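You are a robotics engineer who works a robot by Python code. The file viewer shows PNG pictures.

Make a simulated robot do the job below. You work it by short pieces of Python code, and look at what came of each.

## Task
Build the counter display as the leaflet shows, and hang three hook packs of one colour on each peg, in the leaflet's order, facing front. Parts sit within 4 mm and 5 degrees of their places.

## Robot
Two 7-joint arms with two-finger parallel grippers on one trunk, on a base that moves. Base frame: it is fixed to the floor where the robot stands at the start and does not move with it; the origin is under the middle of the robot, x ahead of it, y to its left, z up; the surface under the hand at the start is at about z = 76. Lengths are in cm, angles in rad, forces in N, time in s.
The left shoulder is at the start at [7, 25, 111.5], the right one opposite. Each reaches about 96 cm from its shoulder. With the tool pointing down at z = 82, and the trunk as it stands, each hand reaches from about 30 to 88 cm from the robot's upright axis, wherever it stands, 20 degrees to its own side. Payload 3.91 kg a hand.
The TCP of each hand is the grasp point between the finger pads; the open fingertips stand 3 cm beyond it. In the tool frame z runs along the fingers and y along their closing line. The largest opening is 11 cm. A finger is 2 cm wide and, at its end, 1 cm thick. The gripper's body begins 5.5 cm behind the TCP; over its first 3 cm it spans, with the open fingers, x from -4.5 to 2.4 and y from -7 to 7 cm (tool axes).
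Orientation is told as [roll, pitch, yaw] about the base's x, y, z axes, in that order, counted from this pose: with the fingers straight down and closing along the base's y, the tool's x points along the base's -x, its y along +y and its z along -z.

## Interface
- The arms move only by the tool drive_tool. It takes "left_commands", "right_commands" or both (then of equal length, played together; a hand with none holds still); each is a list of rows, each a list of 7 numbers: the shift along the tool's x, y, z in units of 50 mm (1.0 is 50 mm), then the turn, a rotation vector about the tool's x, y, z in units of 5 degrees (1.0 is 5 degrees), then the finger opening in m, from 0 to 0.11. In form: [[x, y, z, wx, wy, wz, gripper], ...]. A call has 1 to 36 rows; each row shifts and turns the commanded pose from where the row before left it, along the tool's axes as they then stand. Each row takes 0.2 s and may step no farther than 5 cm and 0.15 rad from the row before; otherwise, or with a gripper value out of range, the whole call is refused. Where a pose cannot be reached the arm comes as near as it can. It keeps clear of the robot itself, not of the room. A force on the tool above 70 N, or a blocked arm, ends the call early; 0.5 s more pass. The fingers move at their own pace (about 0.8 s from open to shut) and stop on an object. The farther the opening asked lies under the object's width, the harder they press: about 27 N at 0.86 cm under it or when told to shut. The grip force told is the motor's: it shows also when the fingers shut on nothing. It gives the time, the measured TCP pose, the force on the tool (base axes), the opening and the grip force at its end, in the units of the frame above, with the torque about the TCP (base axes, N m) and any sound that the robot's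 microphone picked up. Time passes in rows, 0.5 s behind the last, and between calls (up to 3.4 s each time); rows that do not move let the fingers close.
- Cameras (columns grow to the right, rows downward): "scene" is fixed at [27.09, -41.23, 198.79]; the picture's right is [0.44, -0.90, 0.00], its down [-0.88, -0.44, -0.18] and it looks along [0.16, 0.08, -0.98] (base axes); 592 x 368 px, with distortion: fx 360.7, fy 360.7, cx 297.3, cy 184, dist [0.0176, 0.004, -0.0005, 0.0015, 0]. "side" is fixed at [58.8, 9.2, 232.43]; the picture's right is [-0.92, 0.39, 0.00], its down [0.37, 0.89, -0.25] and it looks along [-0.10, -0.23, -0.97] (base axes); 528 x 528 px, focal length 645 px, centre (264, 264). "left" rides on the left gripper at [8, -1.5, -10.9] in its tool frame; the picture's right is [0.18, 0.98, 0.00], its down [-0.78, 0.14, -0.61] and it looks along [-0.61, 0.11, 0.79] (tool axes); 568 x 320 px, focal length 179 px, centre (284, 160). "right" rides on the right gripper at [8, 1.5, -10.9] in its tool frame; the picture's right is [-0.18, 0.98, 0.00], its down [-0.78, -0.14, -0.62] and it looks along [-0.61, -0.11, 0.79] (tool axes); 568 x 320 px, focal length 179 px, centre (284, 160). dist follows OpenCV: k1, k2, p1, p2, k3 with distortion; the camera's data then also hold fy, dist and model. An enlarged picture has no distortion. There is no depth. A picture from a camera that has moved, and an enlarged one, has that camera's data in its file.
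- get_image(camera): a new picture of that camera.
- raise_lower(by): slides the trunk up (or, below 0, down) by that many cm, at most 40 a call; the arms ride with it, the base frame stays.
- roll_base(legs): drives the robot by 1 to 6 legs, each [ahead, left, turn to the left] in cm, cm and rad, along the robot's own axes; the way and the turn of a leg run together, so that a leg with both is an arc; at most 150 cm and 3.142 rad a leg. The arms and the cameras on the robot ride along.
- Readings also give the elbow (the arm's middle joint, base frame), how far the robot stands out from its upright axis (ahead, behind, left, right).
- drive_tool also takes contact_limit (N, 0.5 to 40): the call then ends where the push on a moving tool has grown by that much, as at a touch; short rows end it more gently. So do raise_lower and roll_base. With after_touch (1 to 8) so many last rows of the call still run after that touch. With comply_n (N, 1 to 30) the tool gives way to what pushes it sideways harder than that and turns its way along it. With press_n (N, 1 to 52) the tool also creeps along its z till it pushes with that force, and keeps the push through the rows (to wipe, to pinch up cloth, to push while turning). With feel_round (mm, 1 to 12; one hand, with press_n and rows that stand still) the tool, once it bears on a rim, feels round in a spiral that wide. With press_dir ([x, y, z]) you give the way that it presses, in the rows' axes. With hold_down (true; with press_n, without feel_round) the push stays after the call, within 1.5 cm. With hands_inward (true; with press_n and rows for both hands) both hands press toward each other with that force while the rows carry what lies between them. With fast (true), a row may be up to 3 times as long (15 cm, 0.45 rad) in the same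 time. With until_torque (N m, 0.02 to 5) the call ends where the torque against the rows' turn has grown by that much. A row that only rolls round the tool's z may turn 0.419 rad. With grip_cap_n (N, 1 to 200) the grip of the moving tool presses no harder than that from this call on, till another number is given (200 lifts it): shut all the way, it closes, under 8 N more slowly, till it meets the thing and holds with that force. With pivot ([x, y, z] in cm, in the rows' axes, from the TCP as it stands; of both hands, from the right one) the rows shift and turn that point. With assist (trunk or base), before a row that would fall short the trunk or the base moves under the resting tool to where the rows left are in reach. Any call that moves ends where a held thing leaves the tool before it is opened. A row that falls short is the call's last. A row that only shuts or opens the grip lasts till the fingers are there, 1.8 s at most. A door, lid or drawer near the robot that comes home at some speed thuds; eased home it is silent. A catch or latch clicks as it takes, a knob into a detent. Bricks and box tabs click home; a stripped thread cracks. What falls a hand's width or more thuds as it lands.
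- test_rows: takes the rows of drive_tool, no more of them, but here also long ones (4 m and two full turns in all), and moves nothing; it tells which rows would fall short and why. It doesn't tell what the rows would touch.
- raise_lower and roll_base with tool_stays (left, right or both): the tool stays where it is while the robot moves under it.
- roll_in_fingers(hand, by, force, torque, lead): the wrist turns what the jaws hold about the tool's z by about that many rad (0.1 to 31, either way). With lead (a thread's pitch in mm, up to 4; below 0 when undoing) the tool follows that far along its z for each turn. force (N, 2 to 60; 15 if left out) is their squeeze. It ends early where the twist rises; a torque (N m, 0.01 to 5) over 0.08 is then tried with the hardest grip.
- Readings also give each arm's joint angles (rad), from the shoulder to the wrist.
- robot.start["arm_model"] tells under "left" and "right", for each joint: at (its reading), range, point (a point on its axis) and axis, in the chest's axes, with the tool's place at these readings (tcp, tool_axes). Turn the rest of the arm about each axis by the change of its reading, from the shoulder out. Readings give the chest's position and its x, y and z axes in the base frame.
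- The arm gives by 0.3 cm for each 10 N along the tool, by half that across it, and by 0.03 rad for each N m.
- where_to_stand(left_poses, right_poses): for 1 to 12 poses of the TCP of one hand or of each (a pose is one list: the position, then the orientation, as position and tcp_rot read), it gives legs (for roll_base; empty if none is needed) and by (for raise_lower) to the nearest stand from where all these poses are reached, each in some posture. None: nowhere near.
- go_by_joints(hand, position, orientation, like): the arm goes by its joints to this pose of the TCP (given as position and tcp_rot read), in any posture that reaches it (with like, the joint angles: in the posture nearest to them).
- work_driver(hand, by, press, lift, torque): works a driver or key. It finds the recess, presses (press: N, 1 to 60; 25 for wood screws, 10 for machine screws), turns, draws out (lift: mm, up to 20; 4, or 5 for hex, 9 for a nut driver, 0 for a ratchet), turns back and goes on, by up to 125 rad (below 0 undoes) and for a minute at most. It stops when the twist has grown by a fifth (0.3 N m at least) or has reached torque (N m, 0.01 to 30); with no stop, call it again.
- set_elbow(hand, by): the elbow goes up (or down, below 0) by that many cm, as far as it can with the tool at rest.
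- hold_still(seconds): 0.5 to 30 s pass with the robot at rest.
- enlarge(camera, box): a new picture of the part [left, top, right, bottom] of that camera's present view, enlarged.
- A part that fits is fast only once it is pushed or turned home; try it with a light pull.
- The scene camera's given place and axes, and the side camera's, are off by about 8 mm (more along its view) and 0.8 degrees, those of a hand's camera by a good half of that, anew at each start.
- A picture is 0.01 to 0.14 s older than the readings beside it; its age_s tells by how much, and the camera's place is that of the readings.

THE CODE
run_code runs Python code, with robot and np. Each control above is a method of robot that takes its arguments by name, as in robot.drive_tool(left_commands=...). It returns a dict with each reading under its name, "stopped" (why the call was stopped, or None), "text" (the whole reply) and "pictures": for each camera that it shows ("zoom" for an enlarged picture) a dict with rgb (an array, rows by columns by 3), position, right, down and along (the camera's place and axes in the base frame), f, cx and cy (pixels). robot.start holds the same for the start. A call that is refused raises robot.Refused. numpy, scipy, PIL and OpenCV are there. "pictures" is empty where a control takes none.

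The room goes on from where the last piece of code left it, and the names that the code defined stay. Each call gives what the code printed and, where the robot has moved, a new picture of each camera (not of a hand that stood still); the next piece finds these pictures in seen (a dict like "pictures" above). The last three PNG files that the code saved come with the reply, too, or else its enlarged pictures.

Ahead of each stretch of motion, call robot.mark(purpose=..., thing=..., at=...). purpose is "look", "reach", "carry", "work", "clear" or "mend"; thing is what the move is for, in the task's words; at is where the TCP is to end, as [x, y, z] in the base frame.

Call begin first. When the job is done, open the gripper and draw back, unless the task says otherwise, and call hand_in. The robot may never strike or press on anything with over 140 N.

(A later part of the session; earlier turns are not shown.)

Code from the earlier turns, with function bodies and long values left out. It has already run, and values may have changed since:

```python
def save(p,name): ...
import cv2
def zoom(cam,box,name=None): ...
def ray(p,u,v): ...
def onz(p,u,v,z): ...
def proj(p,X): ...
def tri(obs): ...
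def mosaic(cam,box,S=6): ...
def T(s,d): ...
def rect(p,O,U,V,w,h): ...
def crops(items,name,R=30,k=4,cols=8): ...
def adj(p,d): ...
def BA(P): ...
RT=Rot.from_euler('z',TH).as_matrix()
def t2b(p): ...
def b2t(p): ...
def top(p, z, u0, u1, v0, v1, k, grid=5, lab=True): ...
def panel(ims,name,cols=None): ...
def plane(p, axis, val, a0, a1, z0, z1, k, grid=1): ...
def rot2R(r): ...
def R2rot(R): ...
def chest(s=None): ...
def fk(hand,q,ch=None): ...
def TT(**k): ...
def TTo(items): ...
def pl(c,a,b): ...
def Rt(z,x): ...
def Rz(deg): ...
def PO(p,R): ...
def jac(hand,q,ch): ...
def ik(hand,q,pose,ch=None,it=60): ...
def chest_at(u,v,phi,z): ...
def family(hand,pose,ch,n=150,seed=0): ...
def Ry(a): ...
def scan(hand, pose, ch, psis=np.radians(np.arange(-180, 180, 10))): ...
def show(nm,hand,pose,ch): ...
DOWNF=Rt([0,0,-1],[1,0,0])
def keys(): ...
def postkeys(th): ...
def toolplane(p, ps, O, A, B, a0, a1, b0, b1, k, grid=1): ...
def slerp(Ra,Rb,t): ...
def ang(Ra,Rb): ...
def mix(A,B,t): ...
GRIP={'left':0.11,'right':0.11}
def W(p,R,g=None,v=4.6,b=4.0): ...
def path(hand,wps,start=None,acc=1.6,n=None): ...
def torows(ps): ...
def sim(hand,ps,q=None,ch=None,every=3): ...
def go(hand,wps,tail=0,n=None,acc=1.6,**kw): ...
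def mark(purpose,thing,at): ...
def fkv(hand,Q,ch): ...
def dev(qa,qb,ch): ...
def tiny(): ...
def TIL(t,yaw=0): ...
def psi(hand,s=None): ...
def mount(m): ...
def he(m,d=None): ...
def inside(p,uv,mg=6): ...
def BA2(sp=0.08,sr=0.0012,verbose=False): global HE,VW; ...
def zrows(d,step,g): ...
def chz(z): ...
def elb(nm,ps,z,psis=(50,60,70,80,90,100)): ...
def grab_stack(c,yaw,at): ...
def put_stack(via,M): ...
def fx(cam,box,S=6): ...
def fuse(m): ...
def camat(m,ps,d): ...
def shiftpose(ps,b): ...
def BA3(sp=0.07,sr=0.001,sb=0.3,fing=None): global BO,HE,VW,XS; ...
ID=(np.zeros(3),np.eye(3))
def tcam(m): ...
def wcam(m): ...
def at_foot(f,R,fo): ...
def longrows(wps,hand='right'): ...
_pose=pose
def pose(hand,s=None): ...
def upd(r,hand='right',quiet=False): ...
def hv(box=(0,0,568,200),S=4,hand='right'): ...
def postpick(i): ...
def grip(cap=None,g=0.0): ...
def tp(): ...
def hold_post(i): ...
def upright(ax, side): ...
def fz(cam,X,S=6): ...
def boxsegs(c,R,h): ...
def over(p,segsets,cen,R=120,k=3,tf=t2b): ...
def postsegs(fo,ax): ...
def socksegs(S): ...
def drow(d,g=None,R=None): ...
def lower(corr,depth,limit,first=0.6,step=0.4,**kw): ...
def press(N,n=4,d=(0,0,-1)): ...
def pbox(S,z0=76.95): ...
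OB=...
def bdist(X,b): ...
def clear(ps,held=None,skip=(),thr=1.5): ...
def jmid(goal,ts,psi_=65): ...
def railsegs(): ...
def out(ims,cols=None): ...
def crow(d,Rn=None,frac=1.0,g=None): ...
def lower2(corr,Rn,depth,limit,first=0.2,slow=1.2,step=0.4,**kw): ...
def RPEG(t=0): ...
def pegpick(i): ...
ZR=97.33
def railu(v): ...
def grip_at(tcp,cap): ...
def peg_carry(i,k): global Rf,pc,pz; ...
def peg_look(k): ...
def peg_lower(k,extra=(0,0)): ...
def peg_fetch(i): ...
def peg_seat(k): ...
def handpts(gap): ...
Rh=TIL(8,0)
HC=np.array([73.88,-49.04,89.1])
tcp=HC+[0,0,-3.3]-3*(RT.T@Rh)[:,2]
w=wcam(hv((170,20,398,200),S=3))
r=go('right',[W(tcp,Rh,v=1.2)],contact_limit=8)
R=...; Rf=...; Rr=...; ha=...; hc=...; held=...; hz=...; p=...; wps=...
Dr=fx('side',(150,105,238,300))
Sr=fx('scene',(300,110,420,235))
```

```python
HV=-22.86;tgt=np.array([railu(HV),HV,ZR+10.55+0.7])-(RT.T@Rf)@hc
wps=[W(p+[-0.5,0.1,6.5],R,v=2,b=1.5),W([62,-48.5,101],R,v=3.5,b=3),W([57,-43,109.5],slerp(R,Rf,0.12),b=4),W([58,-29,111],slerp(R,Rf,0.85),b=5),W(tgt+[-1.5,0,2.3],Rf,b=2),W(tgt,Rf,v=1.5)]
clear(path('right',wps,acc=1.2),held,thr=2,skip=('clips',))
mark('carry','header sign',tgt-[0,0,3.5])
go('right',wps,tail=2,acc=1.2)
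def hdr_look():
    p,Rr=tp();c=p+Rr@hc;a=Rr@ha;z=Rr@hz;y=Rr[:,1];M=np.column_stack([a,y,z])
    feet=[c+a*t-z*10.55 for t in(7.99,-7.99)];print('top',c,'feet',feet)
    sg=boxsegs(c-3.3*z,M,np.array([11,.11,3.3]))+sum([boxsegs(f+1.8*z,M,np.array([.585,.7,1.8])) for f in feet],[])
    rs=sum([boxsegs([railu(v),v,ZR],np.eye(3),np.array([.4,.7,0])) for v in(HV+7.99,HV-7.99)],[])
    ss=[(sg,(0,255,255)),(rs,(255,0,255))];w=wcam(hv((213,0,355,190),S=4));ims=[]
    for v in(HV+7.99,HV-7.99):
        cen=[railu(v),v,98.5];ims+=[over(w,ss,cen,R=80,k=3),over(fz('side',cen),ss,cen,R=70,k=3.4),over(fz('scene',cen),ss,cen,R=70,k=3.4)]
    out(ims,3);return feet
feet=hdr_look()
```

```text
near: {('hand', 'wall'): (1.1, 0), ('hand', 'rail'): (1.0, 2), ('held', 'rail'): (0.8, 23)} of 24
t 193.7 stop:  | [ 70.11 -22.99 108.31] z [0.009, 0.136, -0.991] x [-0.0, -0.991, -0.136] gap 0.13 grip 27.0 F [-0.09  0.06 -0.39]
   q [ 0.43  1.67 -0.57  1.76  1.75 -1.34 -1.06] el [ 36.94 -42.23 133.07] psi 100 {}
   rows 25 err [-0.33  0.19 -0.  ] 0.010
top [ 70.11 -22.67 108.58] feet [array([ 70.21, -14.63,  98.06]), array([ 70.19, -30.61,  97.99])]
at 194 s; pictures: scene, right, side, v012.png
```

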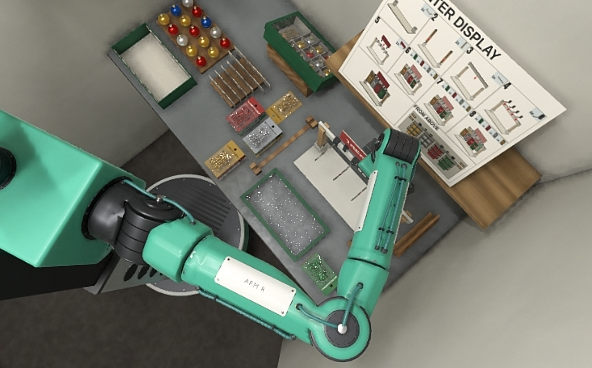

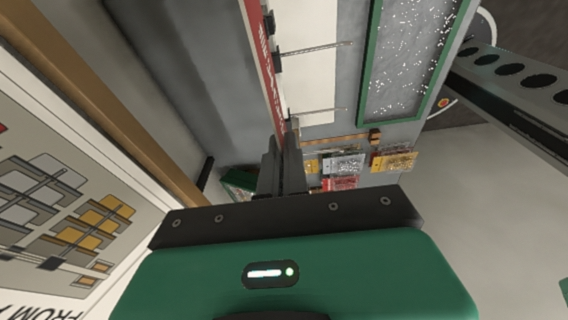

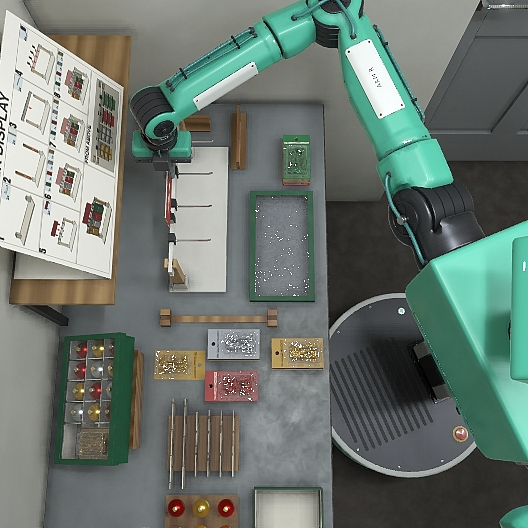

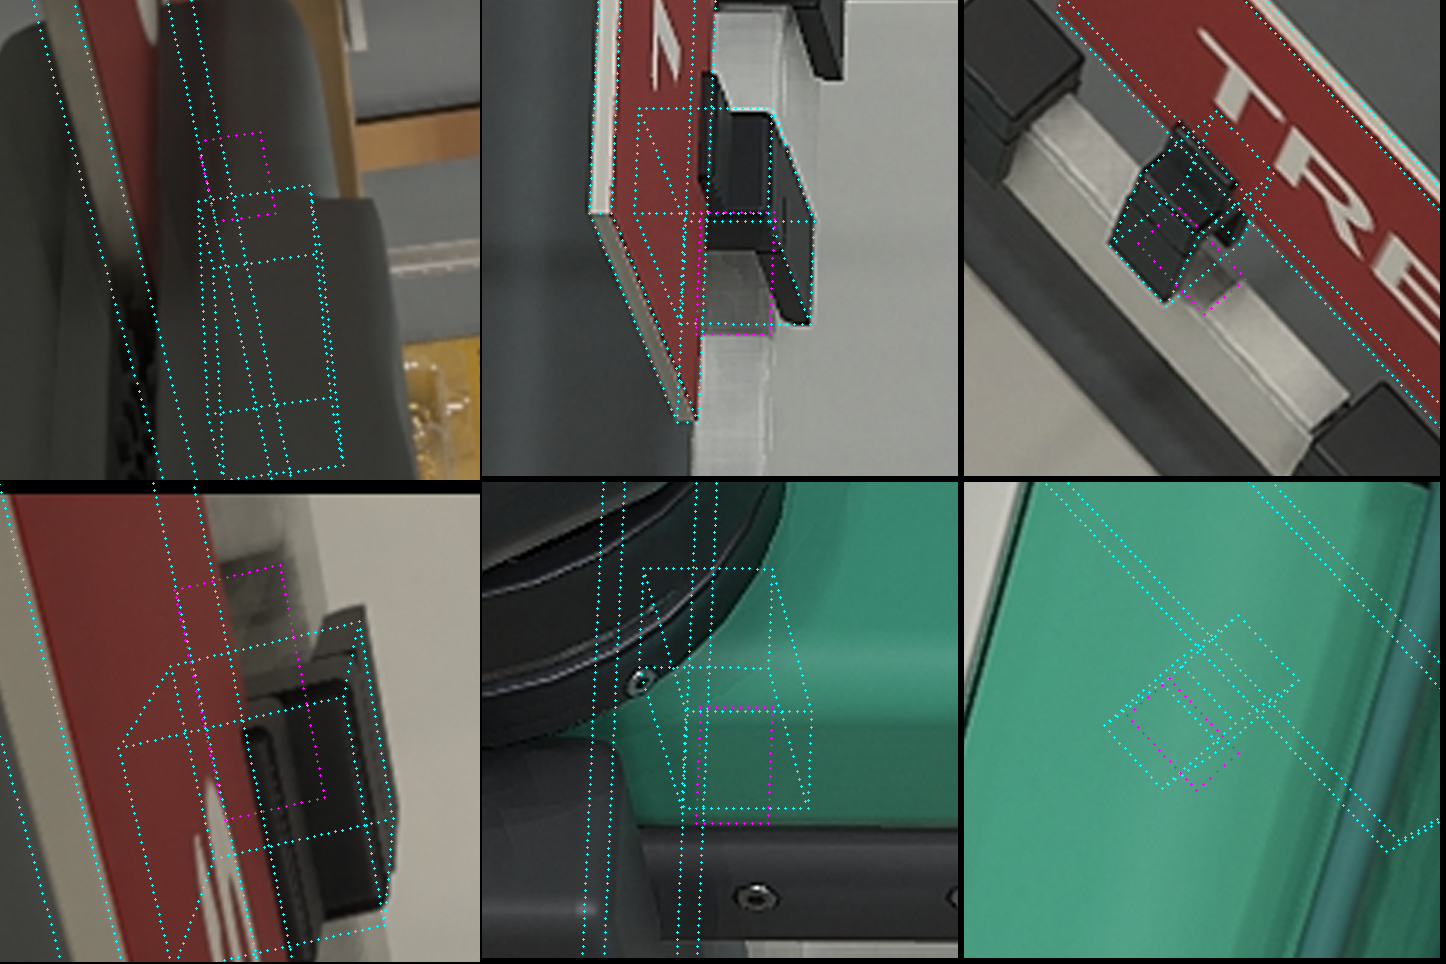

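```python
mark('work','header sign onto the rail',tgt-[0,0,3.5])
upd(robot.drive_tool(right_commands=[drow([0.11,-0.11,-0.17])]*2+[drow([0,0,0])]))
feet=hdr_look()
```

```text
t 194.3 stop:  | [ 70.49 -23.21 107.91] z [0.009, 0.136, -0.991] x [-0.0, -0.991, -0.136] gap 0.13 grip 27.1 F [ 0.68  0.18 -0.7 ]
   q [ 0.43  1.66 -0.57  1.75  1.74 -1.34 -1.07] el [ 37.07 -42.26 132.35] psi 99 {}
top [ 70.49 -22.89 108.18] feet [array([ 70.59, -14.85,  97.67]), array([ 70.57, -30.83,  97.59])]
at 194 s; pictures: scene, right, side, v013.png
```

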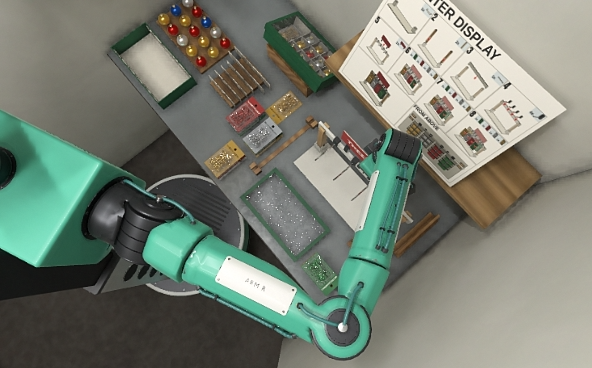

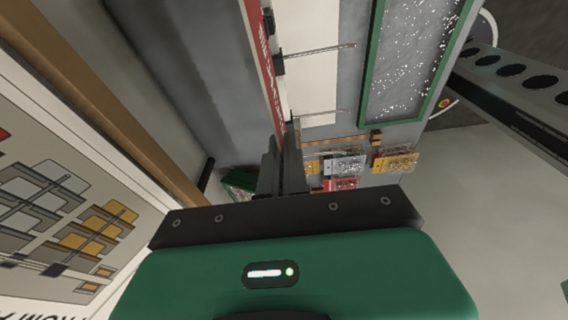

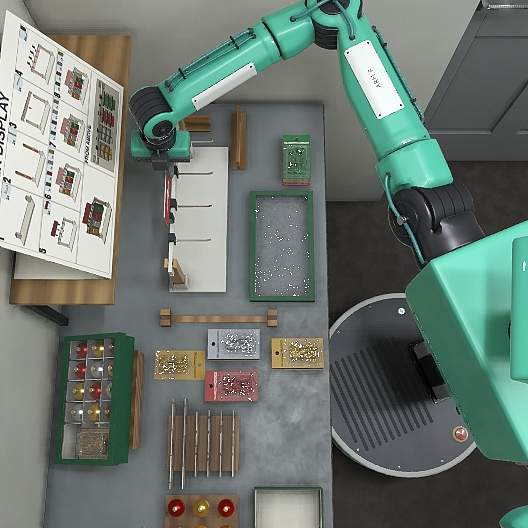

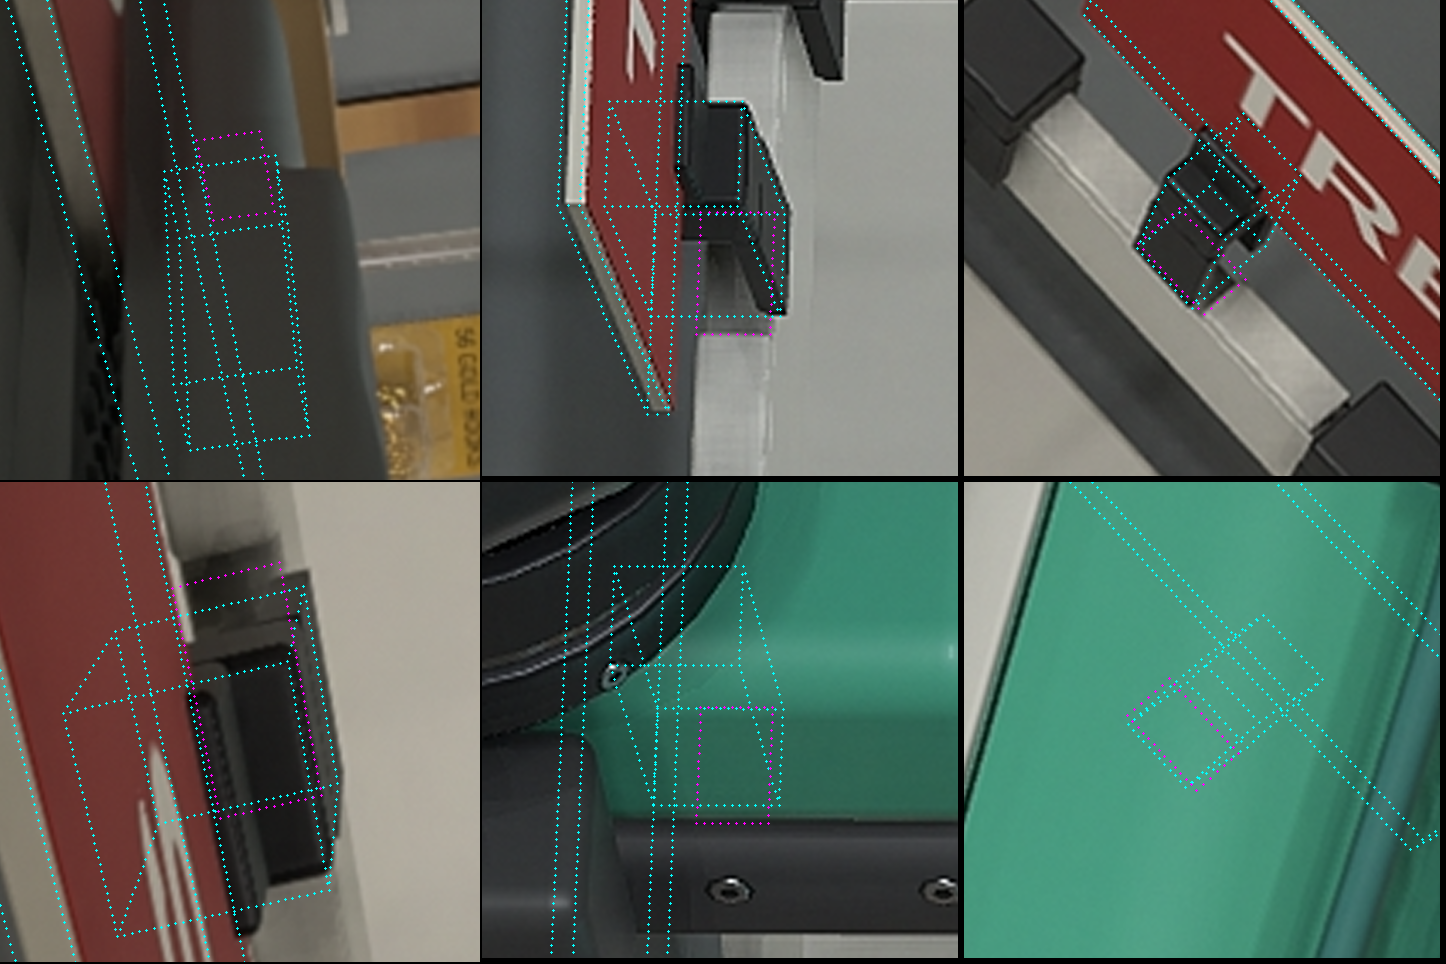

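```python
r=lower2([-0.07,0.0],None,3.6,4,first=0.15,slow=1.0,step=0.42)
p,Rr=tp();print(p+Rr@hc)
```

```text
t 196.3 stop: stopped in row 7 (right hand): the force on the tool changed by as muc | [ 70.56 -23.34 107.25] z [0.008, 0.133, -0.991] x [-0.0, -0.991, -0.133] gap 0.13 grip 26.6 F [ 0.34 -0.29  0.1 ]
   q [ 0.42  1.66 -0.58  1.75  1.74 -1.33 -1.07] el [ 36.65 -42.27 132.18] psi 99 {}
[ 70.56 -23.01 107.52]
at 196 s; pictures: scene, right, side
```

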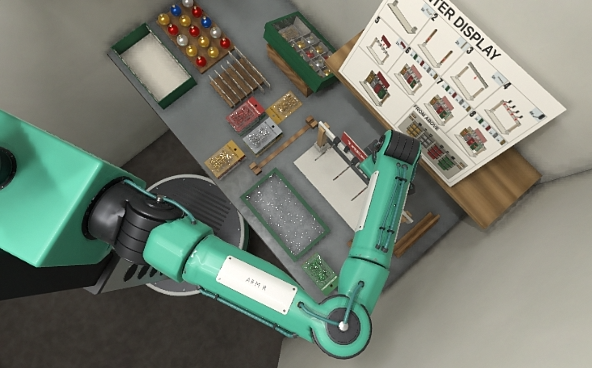

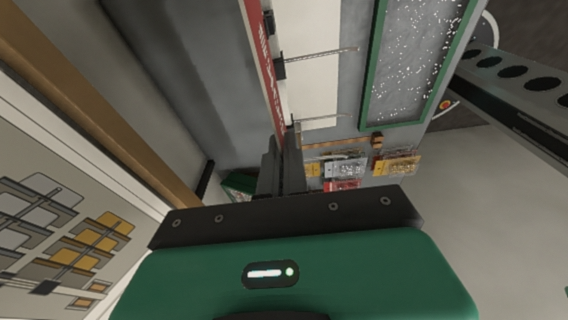

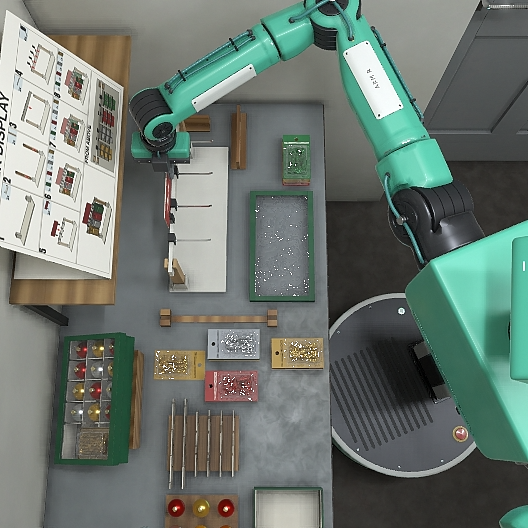

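```python
feet=hdr_look()
```

```text
top [ 70.56 -23.01 107.52] feet [array([ 70.66, -15.  ,  96.98]), array([ 70.64, -30.98,  96.95])]
at 196 s; pictures: v014.png
```

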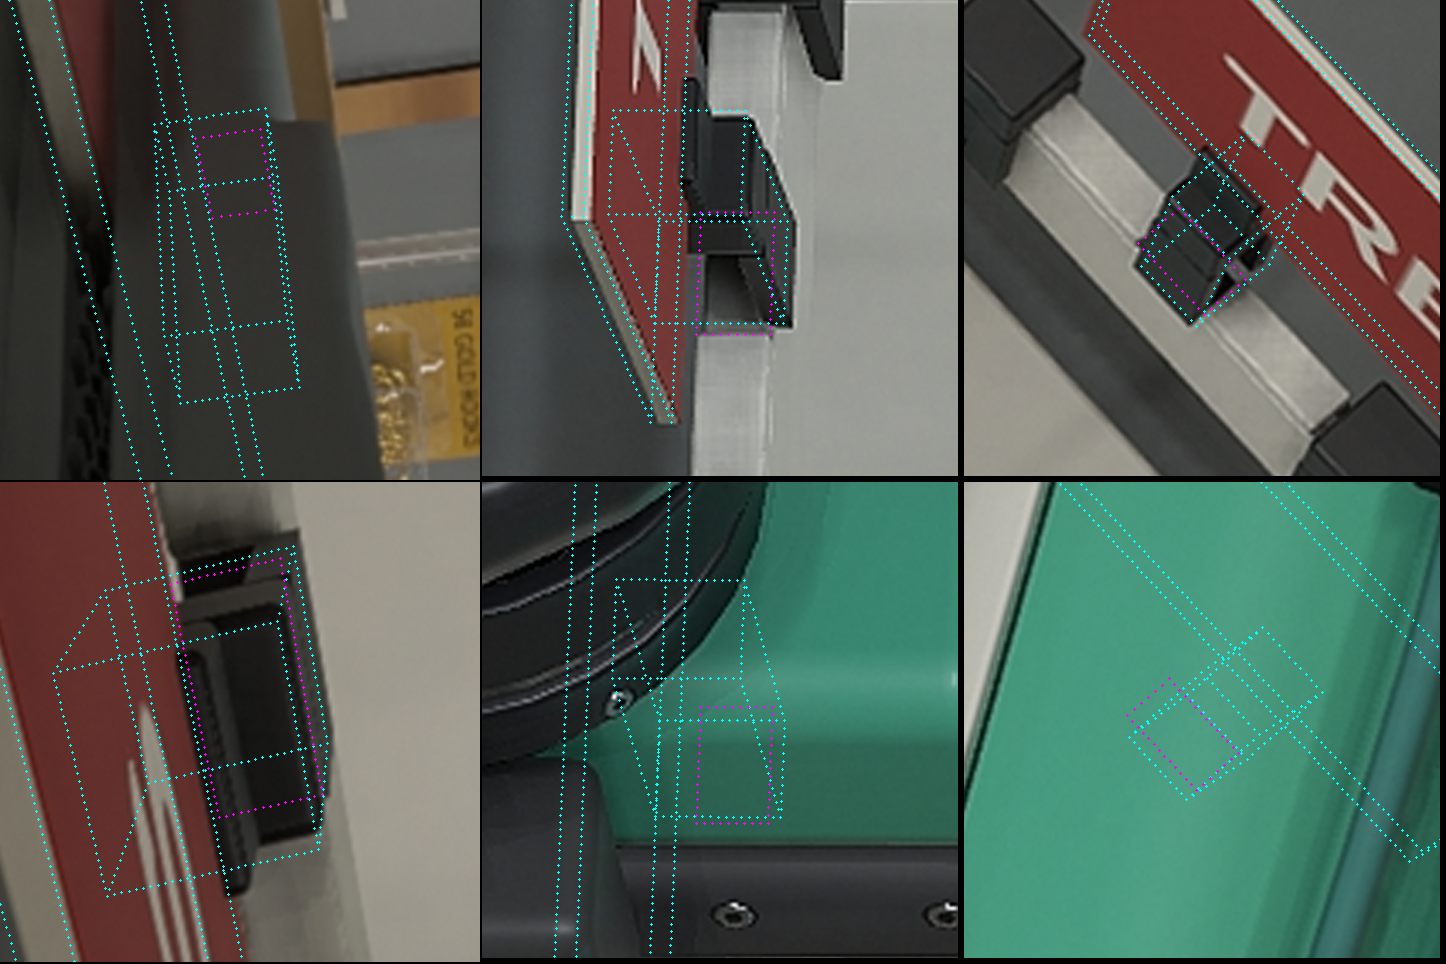

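```python
mark('mend','header sign onto the rail',tp()[0]+[-0.15,0.07,-2.4])
rows=[drow([-0.08,0.04,0.05])]*2+[drow([0,0,-0.2])]*4+[drow([0,0,-0.42])]*5
upd(robot.drive_tool(right_commands=rows,contact_limit=4))
p,Rr=tp();print(p+Rr@hc)
```

```text
t 199.1 stop: stopped in row 11 (right hand): the force on the tool changed by as mu | [ 70.41 -23.25 104.81] z [0.008, 0.134, -0.991] x [-0.001, -0.991, -0.134] gap 0.13 grip 27.0 F [ 0.42  0.28 -0.2 ]
   q [ 0.4   1.64 -0.61  1.74  1.72 -1.28 -1.07] el [ 37.66 -42.17 131.98] psi 102 {}
[ 70.41 -22.93 105.08]
at 199 s; pictures: scene, right, side
```

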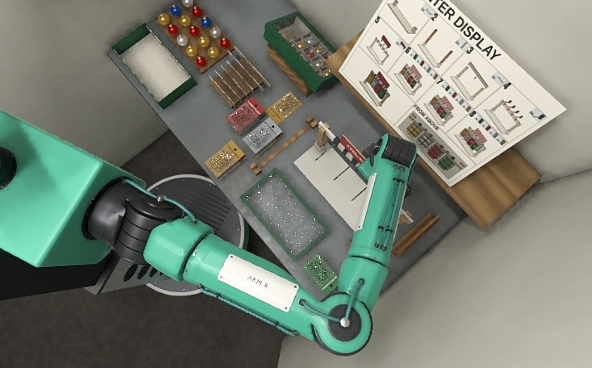

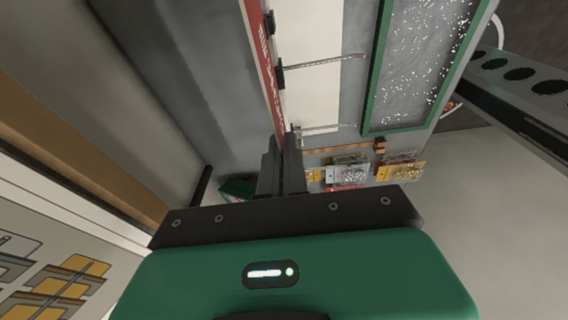

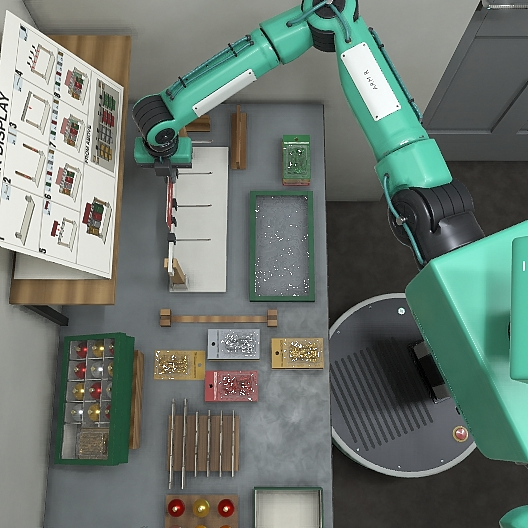

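```python
Dm=fx('side',(145,320,330,408));Df=fx('side',(255,115,343,203))
out([top(Dm,80.66,35,65,5,25,30,1),top(Df,80.66,36,47,-46,-30,40,1),top(Dm,76.0,63.5,77.5,10,19,55,1)])
```

```text
at 199 s; pictures: v015.png
```

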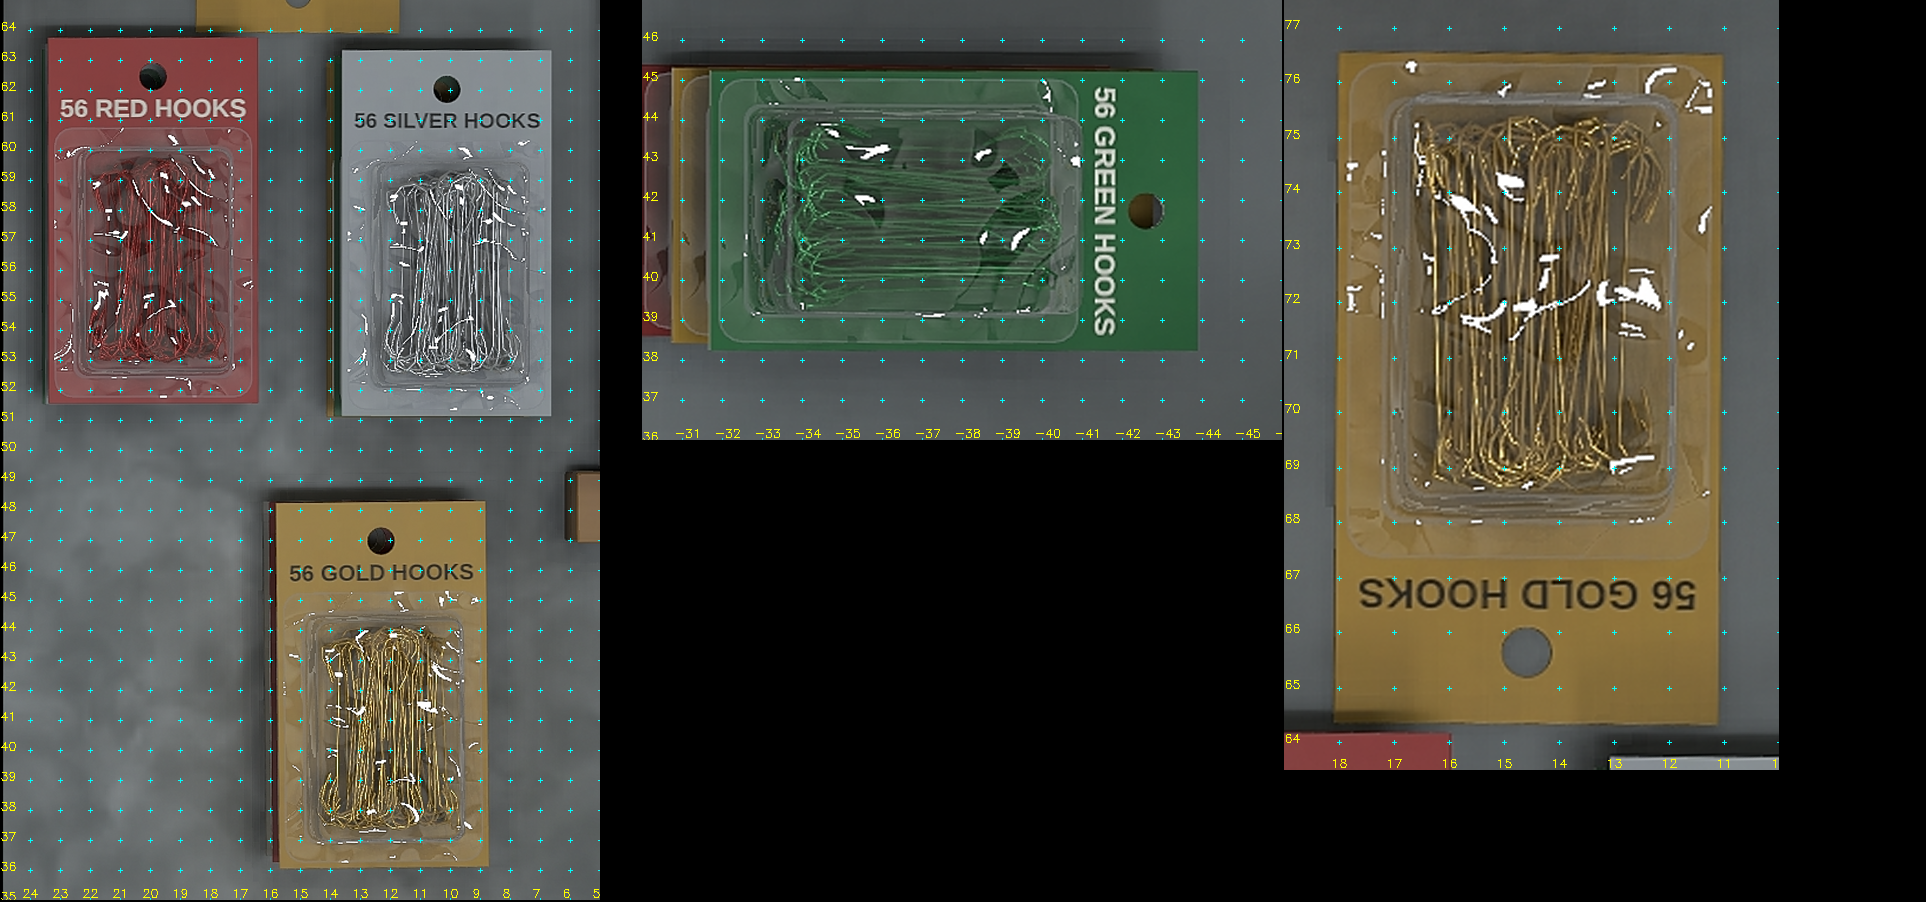

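```python
STK={'F':[np.array([41.73,-42.57]),-90,3],'M2':[np.array([62.48,19.92]),0,3],'M1':[np.array([62.03,10.12]),0,3],'d':[np.array([46.97,12.32]),0.7,3]}
GH=4.7
def pk(name):
    h,yw,n=STK[name];d=np.array([np.cos(np.radians(yw)),np.sin(np.radians(yw))]);zc=76.0+2.33*(n-1)
    return np.r_[h-GH*d,zc+3.3],Rz(yw)@DOWNF,np.r_[h,zc]
OB['header']=(70.2,70.7,-34,-11.8,98,105.2)
for k_,v_ in enumerate([-10.92,-18.94,-26.83,-34.8]): OB['peg%d'%k_]=(61.8,70,v_-.25,v_+.25,95.1,96.3)
OB['holder']=(46.8,75.3,1.0,5.8,75,78.8)
p,Rr=tp();R=pose('right')[1]
mark('clear','header sign',p-5*Rr[:,2]);grip(g=0.026)
tcp,Rp,hole=pk('F')
mark('reach','green hook pack',tcp)
wps=[W(p-6*Rr[:,2],R,b=1.5),W([58,-28,109],Rp,0.05,b=5),W(tcp+[1,0,7],Rp,0.064,b=3),W(tcp,Rp,0.064,v=2)]
clear(path('right',wps),skip=('F',));go('right',wps,tail=1)
Dr=fx('side',(150,105,238,300));Sr=fx('scene',(300,110,420,235))
out([top(p_,105.08,68.5,72,-43.5,-2,40,1) for p_ in(Dr,Sr)]+[top(p_,96.05,60.5,64,-43.5,-2,40,1) for p_ in(Dr,Sr)],1)
```

```text
t 199.7 stop:  | [ 70.36 -23.22 104.78] z [0.007, 0.135, -0.991] x [-0.001, -0.991, -0.136] gap 2.62 grip 0.1 F [ 0.06 -0.29 -0.04]
   q [ 0.4   1.64 -0.61  1.74  1.72 -1.28 -1.07] el [ 37.66 -42.17 131.98] psi 102 {}
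near: {('hand', 'header'): (1.0, 1)} of 15
t 202.9 stop:  | [ 41.76 -38.02  84.08] z [-0.003, -0.002, -1.0] x [0.0, -1.0, 0.002] gap 6.39 grip 0.1 F [-0.26  0.11 -0.4 ]
   q [ 0.42  1.88 -1.71  1.96  1.24 -0.31 -0.88] el [ 32.13 -43.06 138.84] psi 159 {}
   rows 15 err [ 0.03 -0.15  0.12] 0.004
at 203 s; pictures: scene, right, side, v016.png
```

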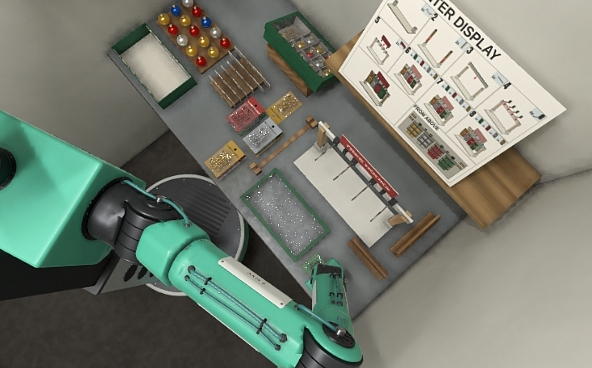

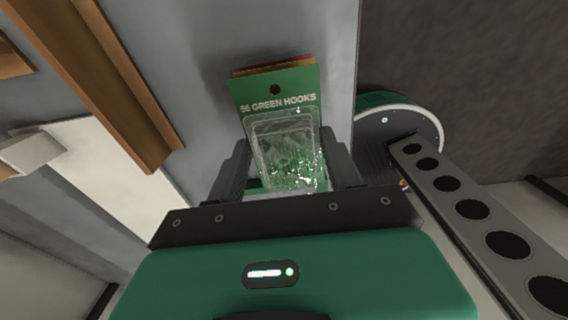

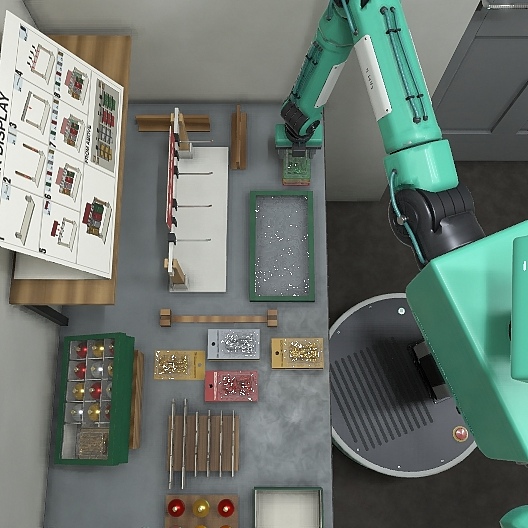

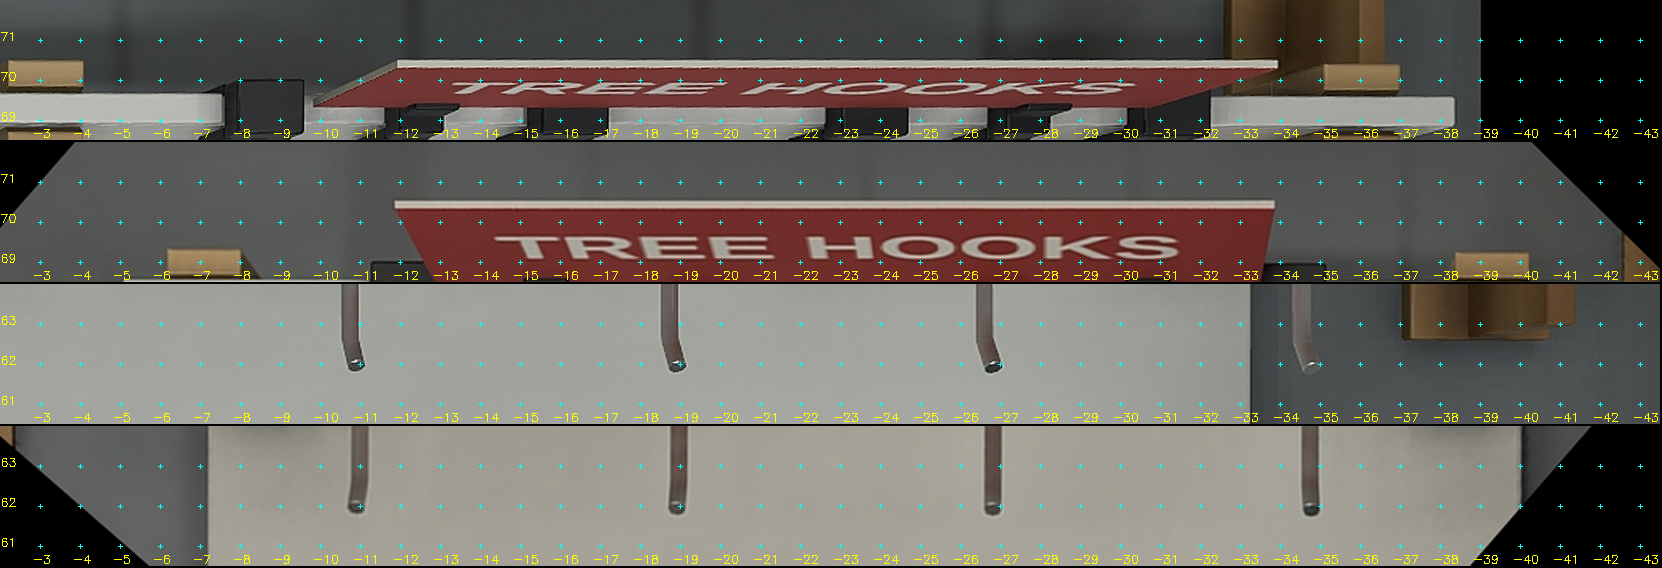

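```python
from scipy import ndimage as ndi
TIP=[np.array(x) for x in[(61.98,-10.9,96.0),(61.97,-18.92,96.0),(61.95,-26.8,96.0),(61.94,-34.77,96.0)]]
def hshot(box=(213,40,355,120)):
    m=dict(zoom('right',list(box)));m['pose']=_pose('right');return m
def find_hole(m,zc,x0=GH):
    t=tcam(m);k=100;im=toolplane(t,ID,[0,0,zc],[0,1,0],[1,0,0],-4.5,4.5,x0-1.5,x0+2.2,k,0).astype(np.float32)
    g=ndi.gaussian_filter(im,(1.5,1.5,0));an=np.arange(48)*np.pi/24
    best=(-1,)
    def sc(cx,cy,r):
        a=np.stack([ndi.map_coordinates(g[...,c],[cy+(r+4)*np.sin(an),cx+(r+4)*np.cos(an)],order=1)-ndi.map_coordinates(g[...,c],[cy+(r-4)*np.sin(an),cx+(r-4)*np.cos(an)],order=1) for c in range(3)],-1)
        return np.sqrt(np.linalg.norm(a,axis=1)).mean()
    for cy in range(220-70,220+71,4):
        for cx in range(450-40,450+41,4):
            s_=sc(cx,cy,46)
            if s_>best[0]: best=(s_,cx,cy,46)
    _,cx0,cy0,_=best
    for cy in np.arange(cy0-4,cy0+4.1,1):
        for cx in np.arange(cx0-4,cx0+4.1,1):
            for r in(43,44.5,46,47.5,49):
                s_=sc(cx,cy,r)
                if s_>best[0]: best=(s_,cx,cy,r)
    _,cx,cy,r=best;x=x0+2.2-cy/k;y=cx/k-4.5
    # side edges and top edge of the card
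    band=g[int(cy-90):int(cy+30)].mean(0);e=np.linalg.norm(np.gradient(band,axis=0),axis=1)
    l=int(cx-350-30)+np.argmax(e[int(cx-380):int(cx-320)]);rr=int(cx+320)+np.argmax(e[int(cx+320):int(cx+380)])
    tops=[]
    for c0 in(cx-250,cx+250):
        col=g[:,int(c0-50):int(c0+50)].mean(1);e=np.linalg.norm(np.gradient(col,axis=0),axis=1);a=max(0,int(cy-127-25));tops.append(a+np.argmax(e[a:int(cy-127+25)]))
    info=dict(x=x,y=y,r=r/k,width=(rr-l)/k,mid=((rr+l)/2-cx)/k,top=[(cy-t_)/k for t_ in tops])
    im=im.astype(np.uint8).copy();cv2.circle(im,(int(cx),int(cy)),int(r),(0,255,255),1)
    for xx in(l,rr): cv2.line(im,(int(xx),int(cy-90)),(int(xx),int(cy+30)),(0,255,255),1)
    return info,im
def take(name):
    global hole,pn,ph
    tcp,Rp,hw=pk(name)
    upd(robot.drive_tool(right_commands=[[0,0,0,0,0,0,0.0]],grip_cap_n=8));GRIP['right']=0.0
    p,Rr=tp();pn=Rr.T@np.array([0,0,1.]);pn[1]=0;pn/=np.linalg.norm(pn);zc=(Rr.T@(hw-p))[2]
    info,im=find_hole(hshot(),zc);print('expected',Rr.T@(hw-p),{k:np.round(v,2).tolist() for k,v in info.items()})
    hole=np.array([info['x'],info['y'],zc]);STK[name][2]-=1;return im
im=take('F');out([im])
```

```text
t 204.3 stop:  | [ 41.79 -37.99  84.11] z [-0.002, 0.0, -1.0] x [0.002, -1.0, -0.0] gap 4.97 grip 7.6 F [-0.04 -0.17  0.18]
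   q [ 0.42  1.88 -1.71  1.96  1.25 -0.3  -0.88] el [ 32.08 -42.97 138.84] psi 159 {}
expected [4.58 0.06 3.45] {'x': 4.67, 'y': 0.05, 'r': 0.43, 'width': 7.02, 'mid': -0.01, 'top': [1.31, 1.29]}
at 204 s; pictures: scene, right, side, v017.png
```

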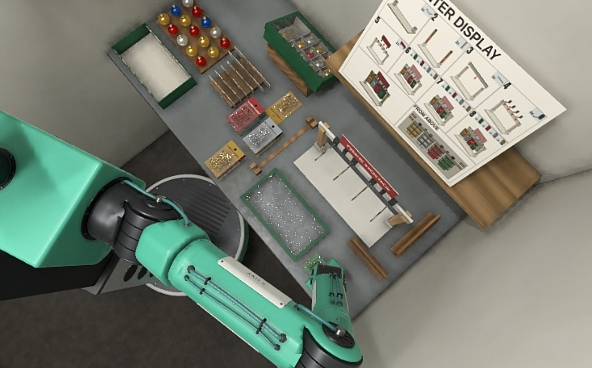

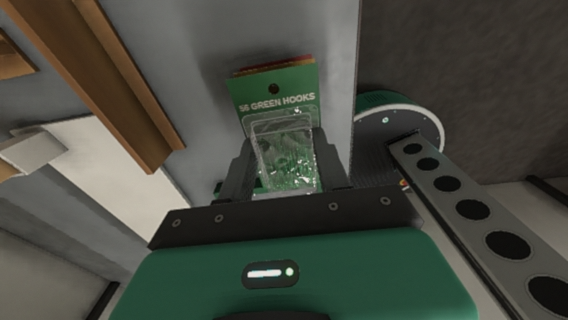

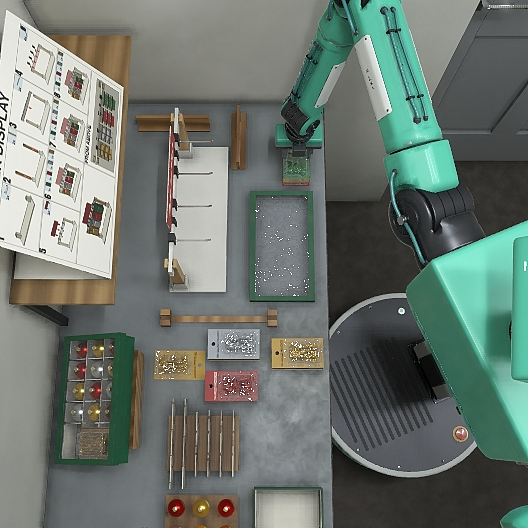

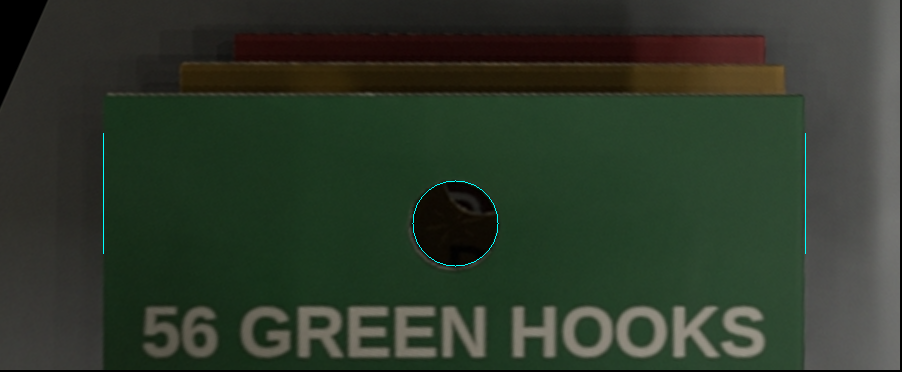

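```python
def packpts():
    xh=np.cross([0,1,0],-pn)
    return np.array([hole+xh*a+[0,y,0] for a in(1.3,-3,-7,-10.9) for y in(-3.5,0,3.5)]+[hole+xh*a+[0,y,0]+pn*2.3 for a in(-2.4,-10.1) for y in(-2.5,2.5)])
def hangR():
    A=np.column_stack([-pn,[0,1,0],np.cross(-pn,[0,1,0])]);B=np.column_stack([[1,0,0],[0,-1,0],np.cross([1,0,0],[0,-1,0])]);return RT@B@A.T
def carry_wps(name,k,gap=0.75):
    p,Rr=tp();R=pose('right')[1];Rh=hangR();tgt=TIP[k]+[-gap,0,0]-(RT.T@Rh)@hole;v=TIP[k][1]
    up=p.copy();up[2]=max(p[2]+5,90)
    if name=='F': mid=[47,0.5*(v+p[1])+3,93.5]
    else: mid=[49,0.5*(v+p[1]),93.5]
    return [W(up,R,v=3.5,b=3),W(mid,slerp(R,Rh,0.55),b=8),W(tgt+[-4.5,0,0.3],Rh,b=3),W(tgt,Rh,v=1.6)],tgt
wps,tgt=carry_wps('F',3);ps=path('right',wps);clear(ps,packpts());print(robot.test_rows(right_commands=torows(ps)[:36])['text']);sim('right',ps)
show('hang','right',ps[-1],chest())
```

```text
near: {('hand', 'F'): (0.0, 0), ('held', 'F'): (0.0, 0), ('held', 'peg3'): (1.2, 20)} of 21
every row is in reach
0 [ 41.79 -37.99  84.11] q [ 0.41  1.88 -1.69  1.96  1.28 -0.31 -0.91] el [ 32.17 -43.16 138.52] wr [ 41.81 -37.99 103.11] 
3 [ 42.42 -37.43  90.43] q [ 0.44  2.03 -1.65  2.12  1.01 -0.38 -0.74] el [ 28.95 -42.27 143.83] wr [ 40.84 -35.96 109.31] 
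6 [ 44.26 -35.81  91.66] q [ 0.78  2.05 -1.91  2.26  0.26 -0.67 -0.41] el [ 23.97 -44.03 140.72] wr [ 37.65 -31.04 108.83] 
9 [ 46.1  -34.19  92.88] q [ 0.93  2.01 -2.12  2.32 -0.28 -0.93 -0.3 ] el [ 23.52 -44.83 137.67] wr [ 34.51 -27.93 106.58] 
12 [ 48.36 -33.68  93.09] q [ 0.98  1.89 -2.3   2.25 -0.72 -1.19 -0.25] el [ 26.75 -45.07 134.45] wr [ 32.65 -27.96 102.11] 
15 [ 51.04 -34.25  92.29] q [ 0.98  1.73 -2.43  2.06 -1.03 -1.45 -0.24] el [ 31.93 -44.31 130.8 ] wr [ 32.73 -31.04  96.21] 
18 [ 54.84 -34.72  91.53] q [ 0.98  1.59 -2.47  1.84 -1.18 -1.6  -0.27] el [ 36.22 -42.85 127.7 ] wr [ 35.84 -34.7   91.55] 
20 [ 57.74 -34.72  91.33] q [ 1.01  1.58 -2.44  1.81 -1.16 -1.54 -0.27] el [ 36.65 -42.66 127.47] wr [ 38.74 -34.73  91.33] 
hang d=51 | A- -70..50(q7 1.3..1.3),80..100(q7 0.0..-0.3) | A+ -70..70(q7 -1.8..-2.7),100..100(q7 2.8..2.8) | B- 170..170(q7 -0.3..-0.3) | B+ 170..170(q7 2.9..2.9)
at 204 s; pictures: scene, side
```

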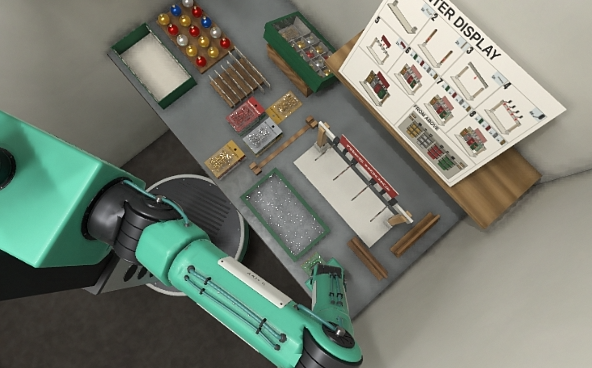

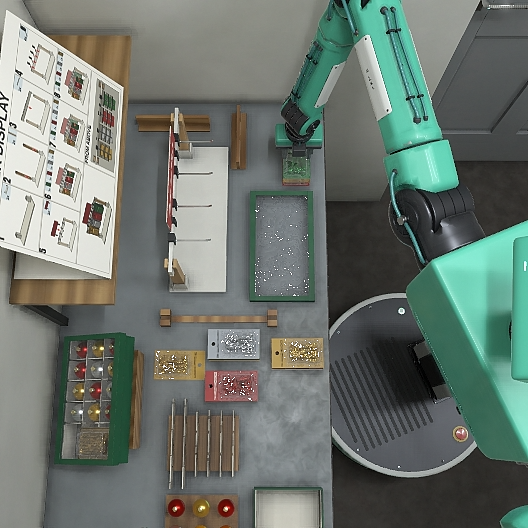

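```python
def hang_look(k,show_=True):
    global hole
    m=hshot();info,im=find_hole(m,hole[2],GH);hole=np.array([info['x'],info['y'],hole[2]])
    p,Rr=tp();h=p+Rr@hole;print({k_:np.round(v,2).tolist() for k_,v in info.items()},'hole',h,'tip-hole',TIP[k]-h)
    t=tcam(m);tl=Rr.T@(TIP[k]-p)
    im=toolplane(t,ID,[0,0,hole[2]],[0,1,0],[1,0,0],hole[1]-1.5,hole[1]+1.5,hole[0]-1,hole[0]+2,150,0)
    def pj(X):
        c=t['position'];x=c+(X-c)*(hole[2]-c[2])/(X[2]-c[2]);return (int(round((x[1]-hole[1]+1.5)*150)),int(round((hole[0]+2-x[0])*150)))
    cv2.circle(im,pj(tl),30,(255,0,255),1);cv2.circle(im,pj(hole),68,(0,255,255),1)
    def cardsegs():
        xh=Rr@np.cross([0,1,0],-pn);y=Rr[:,1];c=[h+xh*a+y*b for a,b in((1.27,-3.5),(1.27,3.5),(-10.88,3.5),(-10.88,-3.5))];return [(c[i],c[(i+1)%4]) for i in range(4)]+[(h+xh*1.27,h+xh*0.45)]
    ss=[(cardsegs(),(0,255,255)),([(TIP[k],TIP[k]+[0.75,0,-0.5]),(TIP[k]+[0.75,0,-0.5],TIP[k]+[7.7,0,-0.7])],(255,0,255))]
    if show_: out([im,over(fz('side',TIP[k]),ss,TIP[k]+[0,0,0],R=125,k=1.8),over(fz('scene',TIP[k]),ss,TIP[k],R=100,k=2.25)])
    return h
def carry(name,k,col):
    wps,tgt=carry_wps(name,k);clear(path('right',wps),packpts(),skip=(name,'peg%d'%k,'table'))
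    mark('carry',col+' hook pack',tgt);r=go('right',wps,tail=1)
    if r and not r['stopped']: return hang_look(k)
h=carry('F',3,'green')
```

```text
near: {} of 21
t 208.9 stop:  | [ 57.55 -34.56  91.4 ] z [1.0, -0.001, 0.0] x [-0.0, 0.0, 1.0] gap 4.97 grip 7.6 F [ 0.06 -0.41 -0.7 ]
   q [ 0.74  1.57 -2.19  1.81 -1.16 -1.56 -0.27] el [ 36.81 -42.59 127.47] psi 169 {}
   rows 21 err [-0.18  0.16  0.07] 0.001
{'x': 4.64, 'y': 0.04, 'r': 0.46, 'width': 7.01, 'mid': -0.0, 'top': [1.3, 1.3]} hole [ 61.01 -34.61  96.04] tip-hole [ 0.93 -0.16 -0.04]
at 209 s; pictures: scene, right, side, v018.png
```

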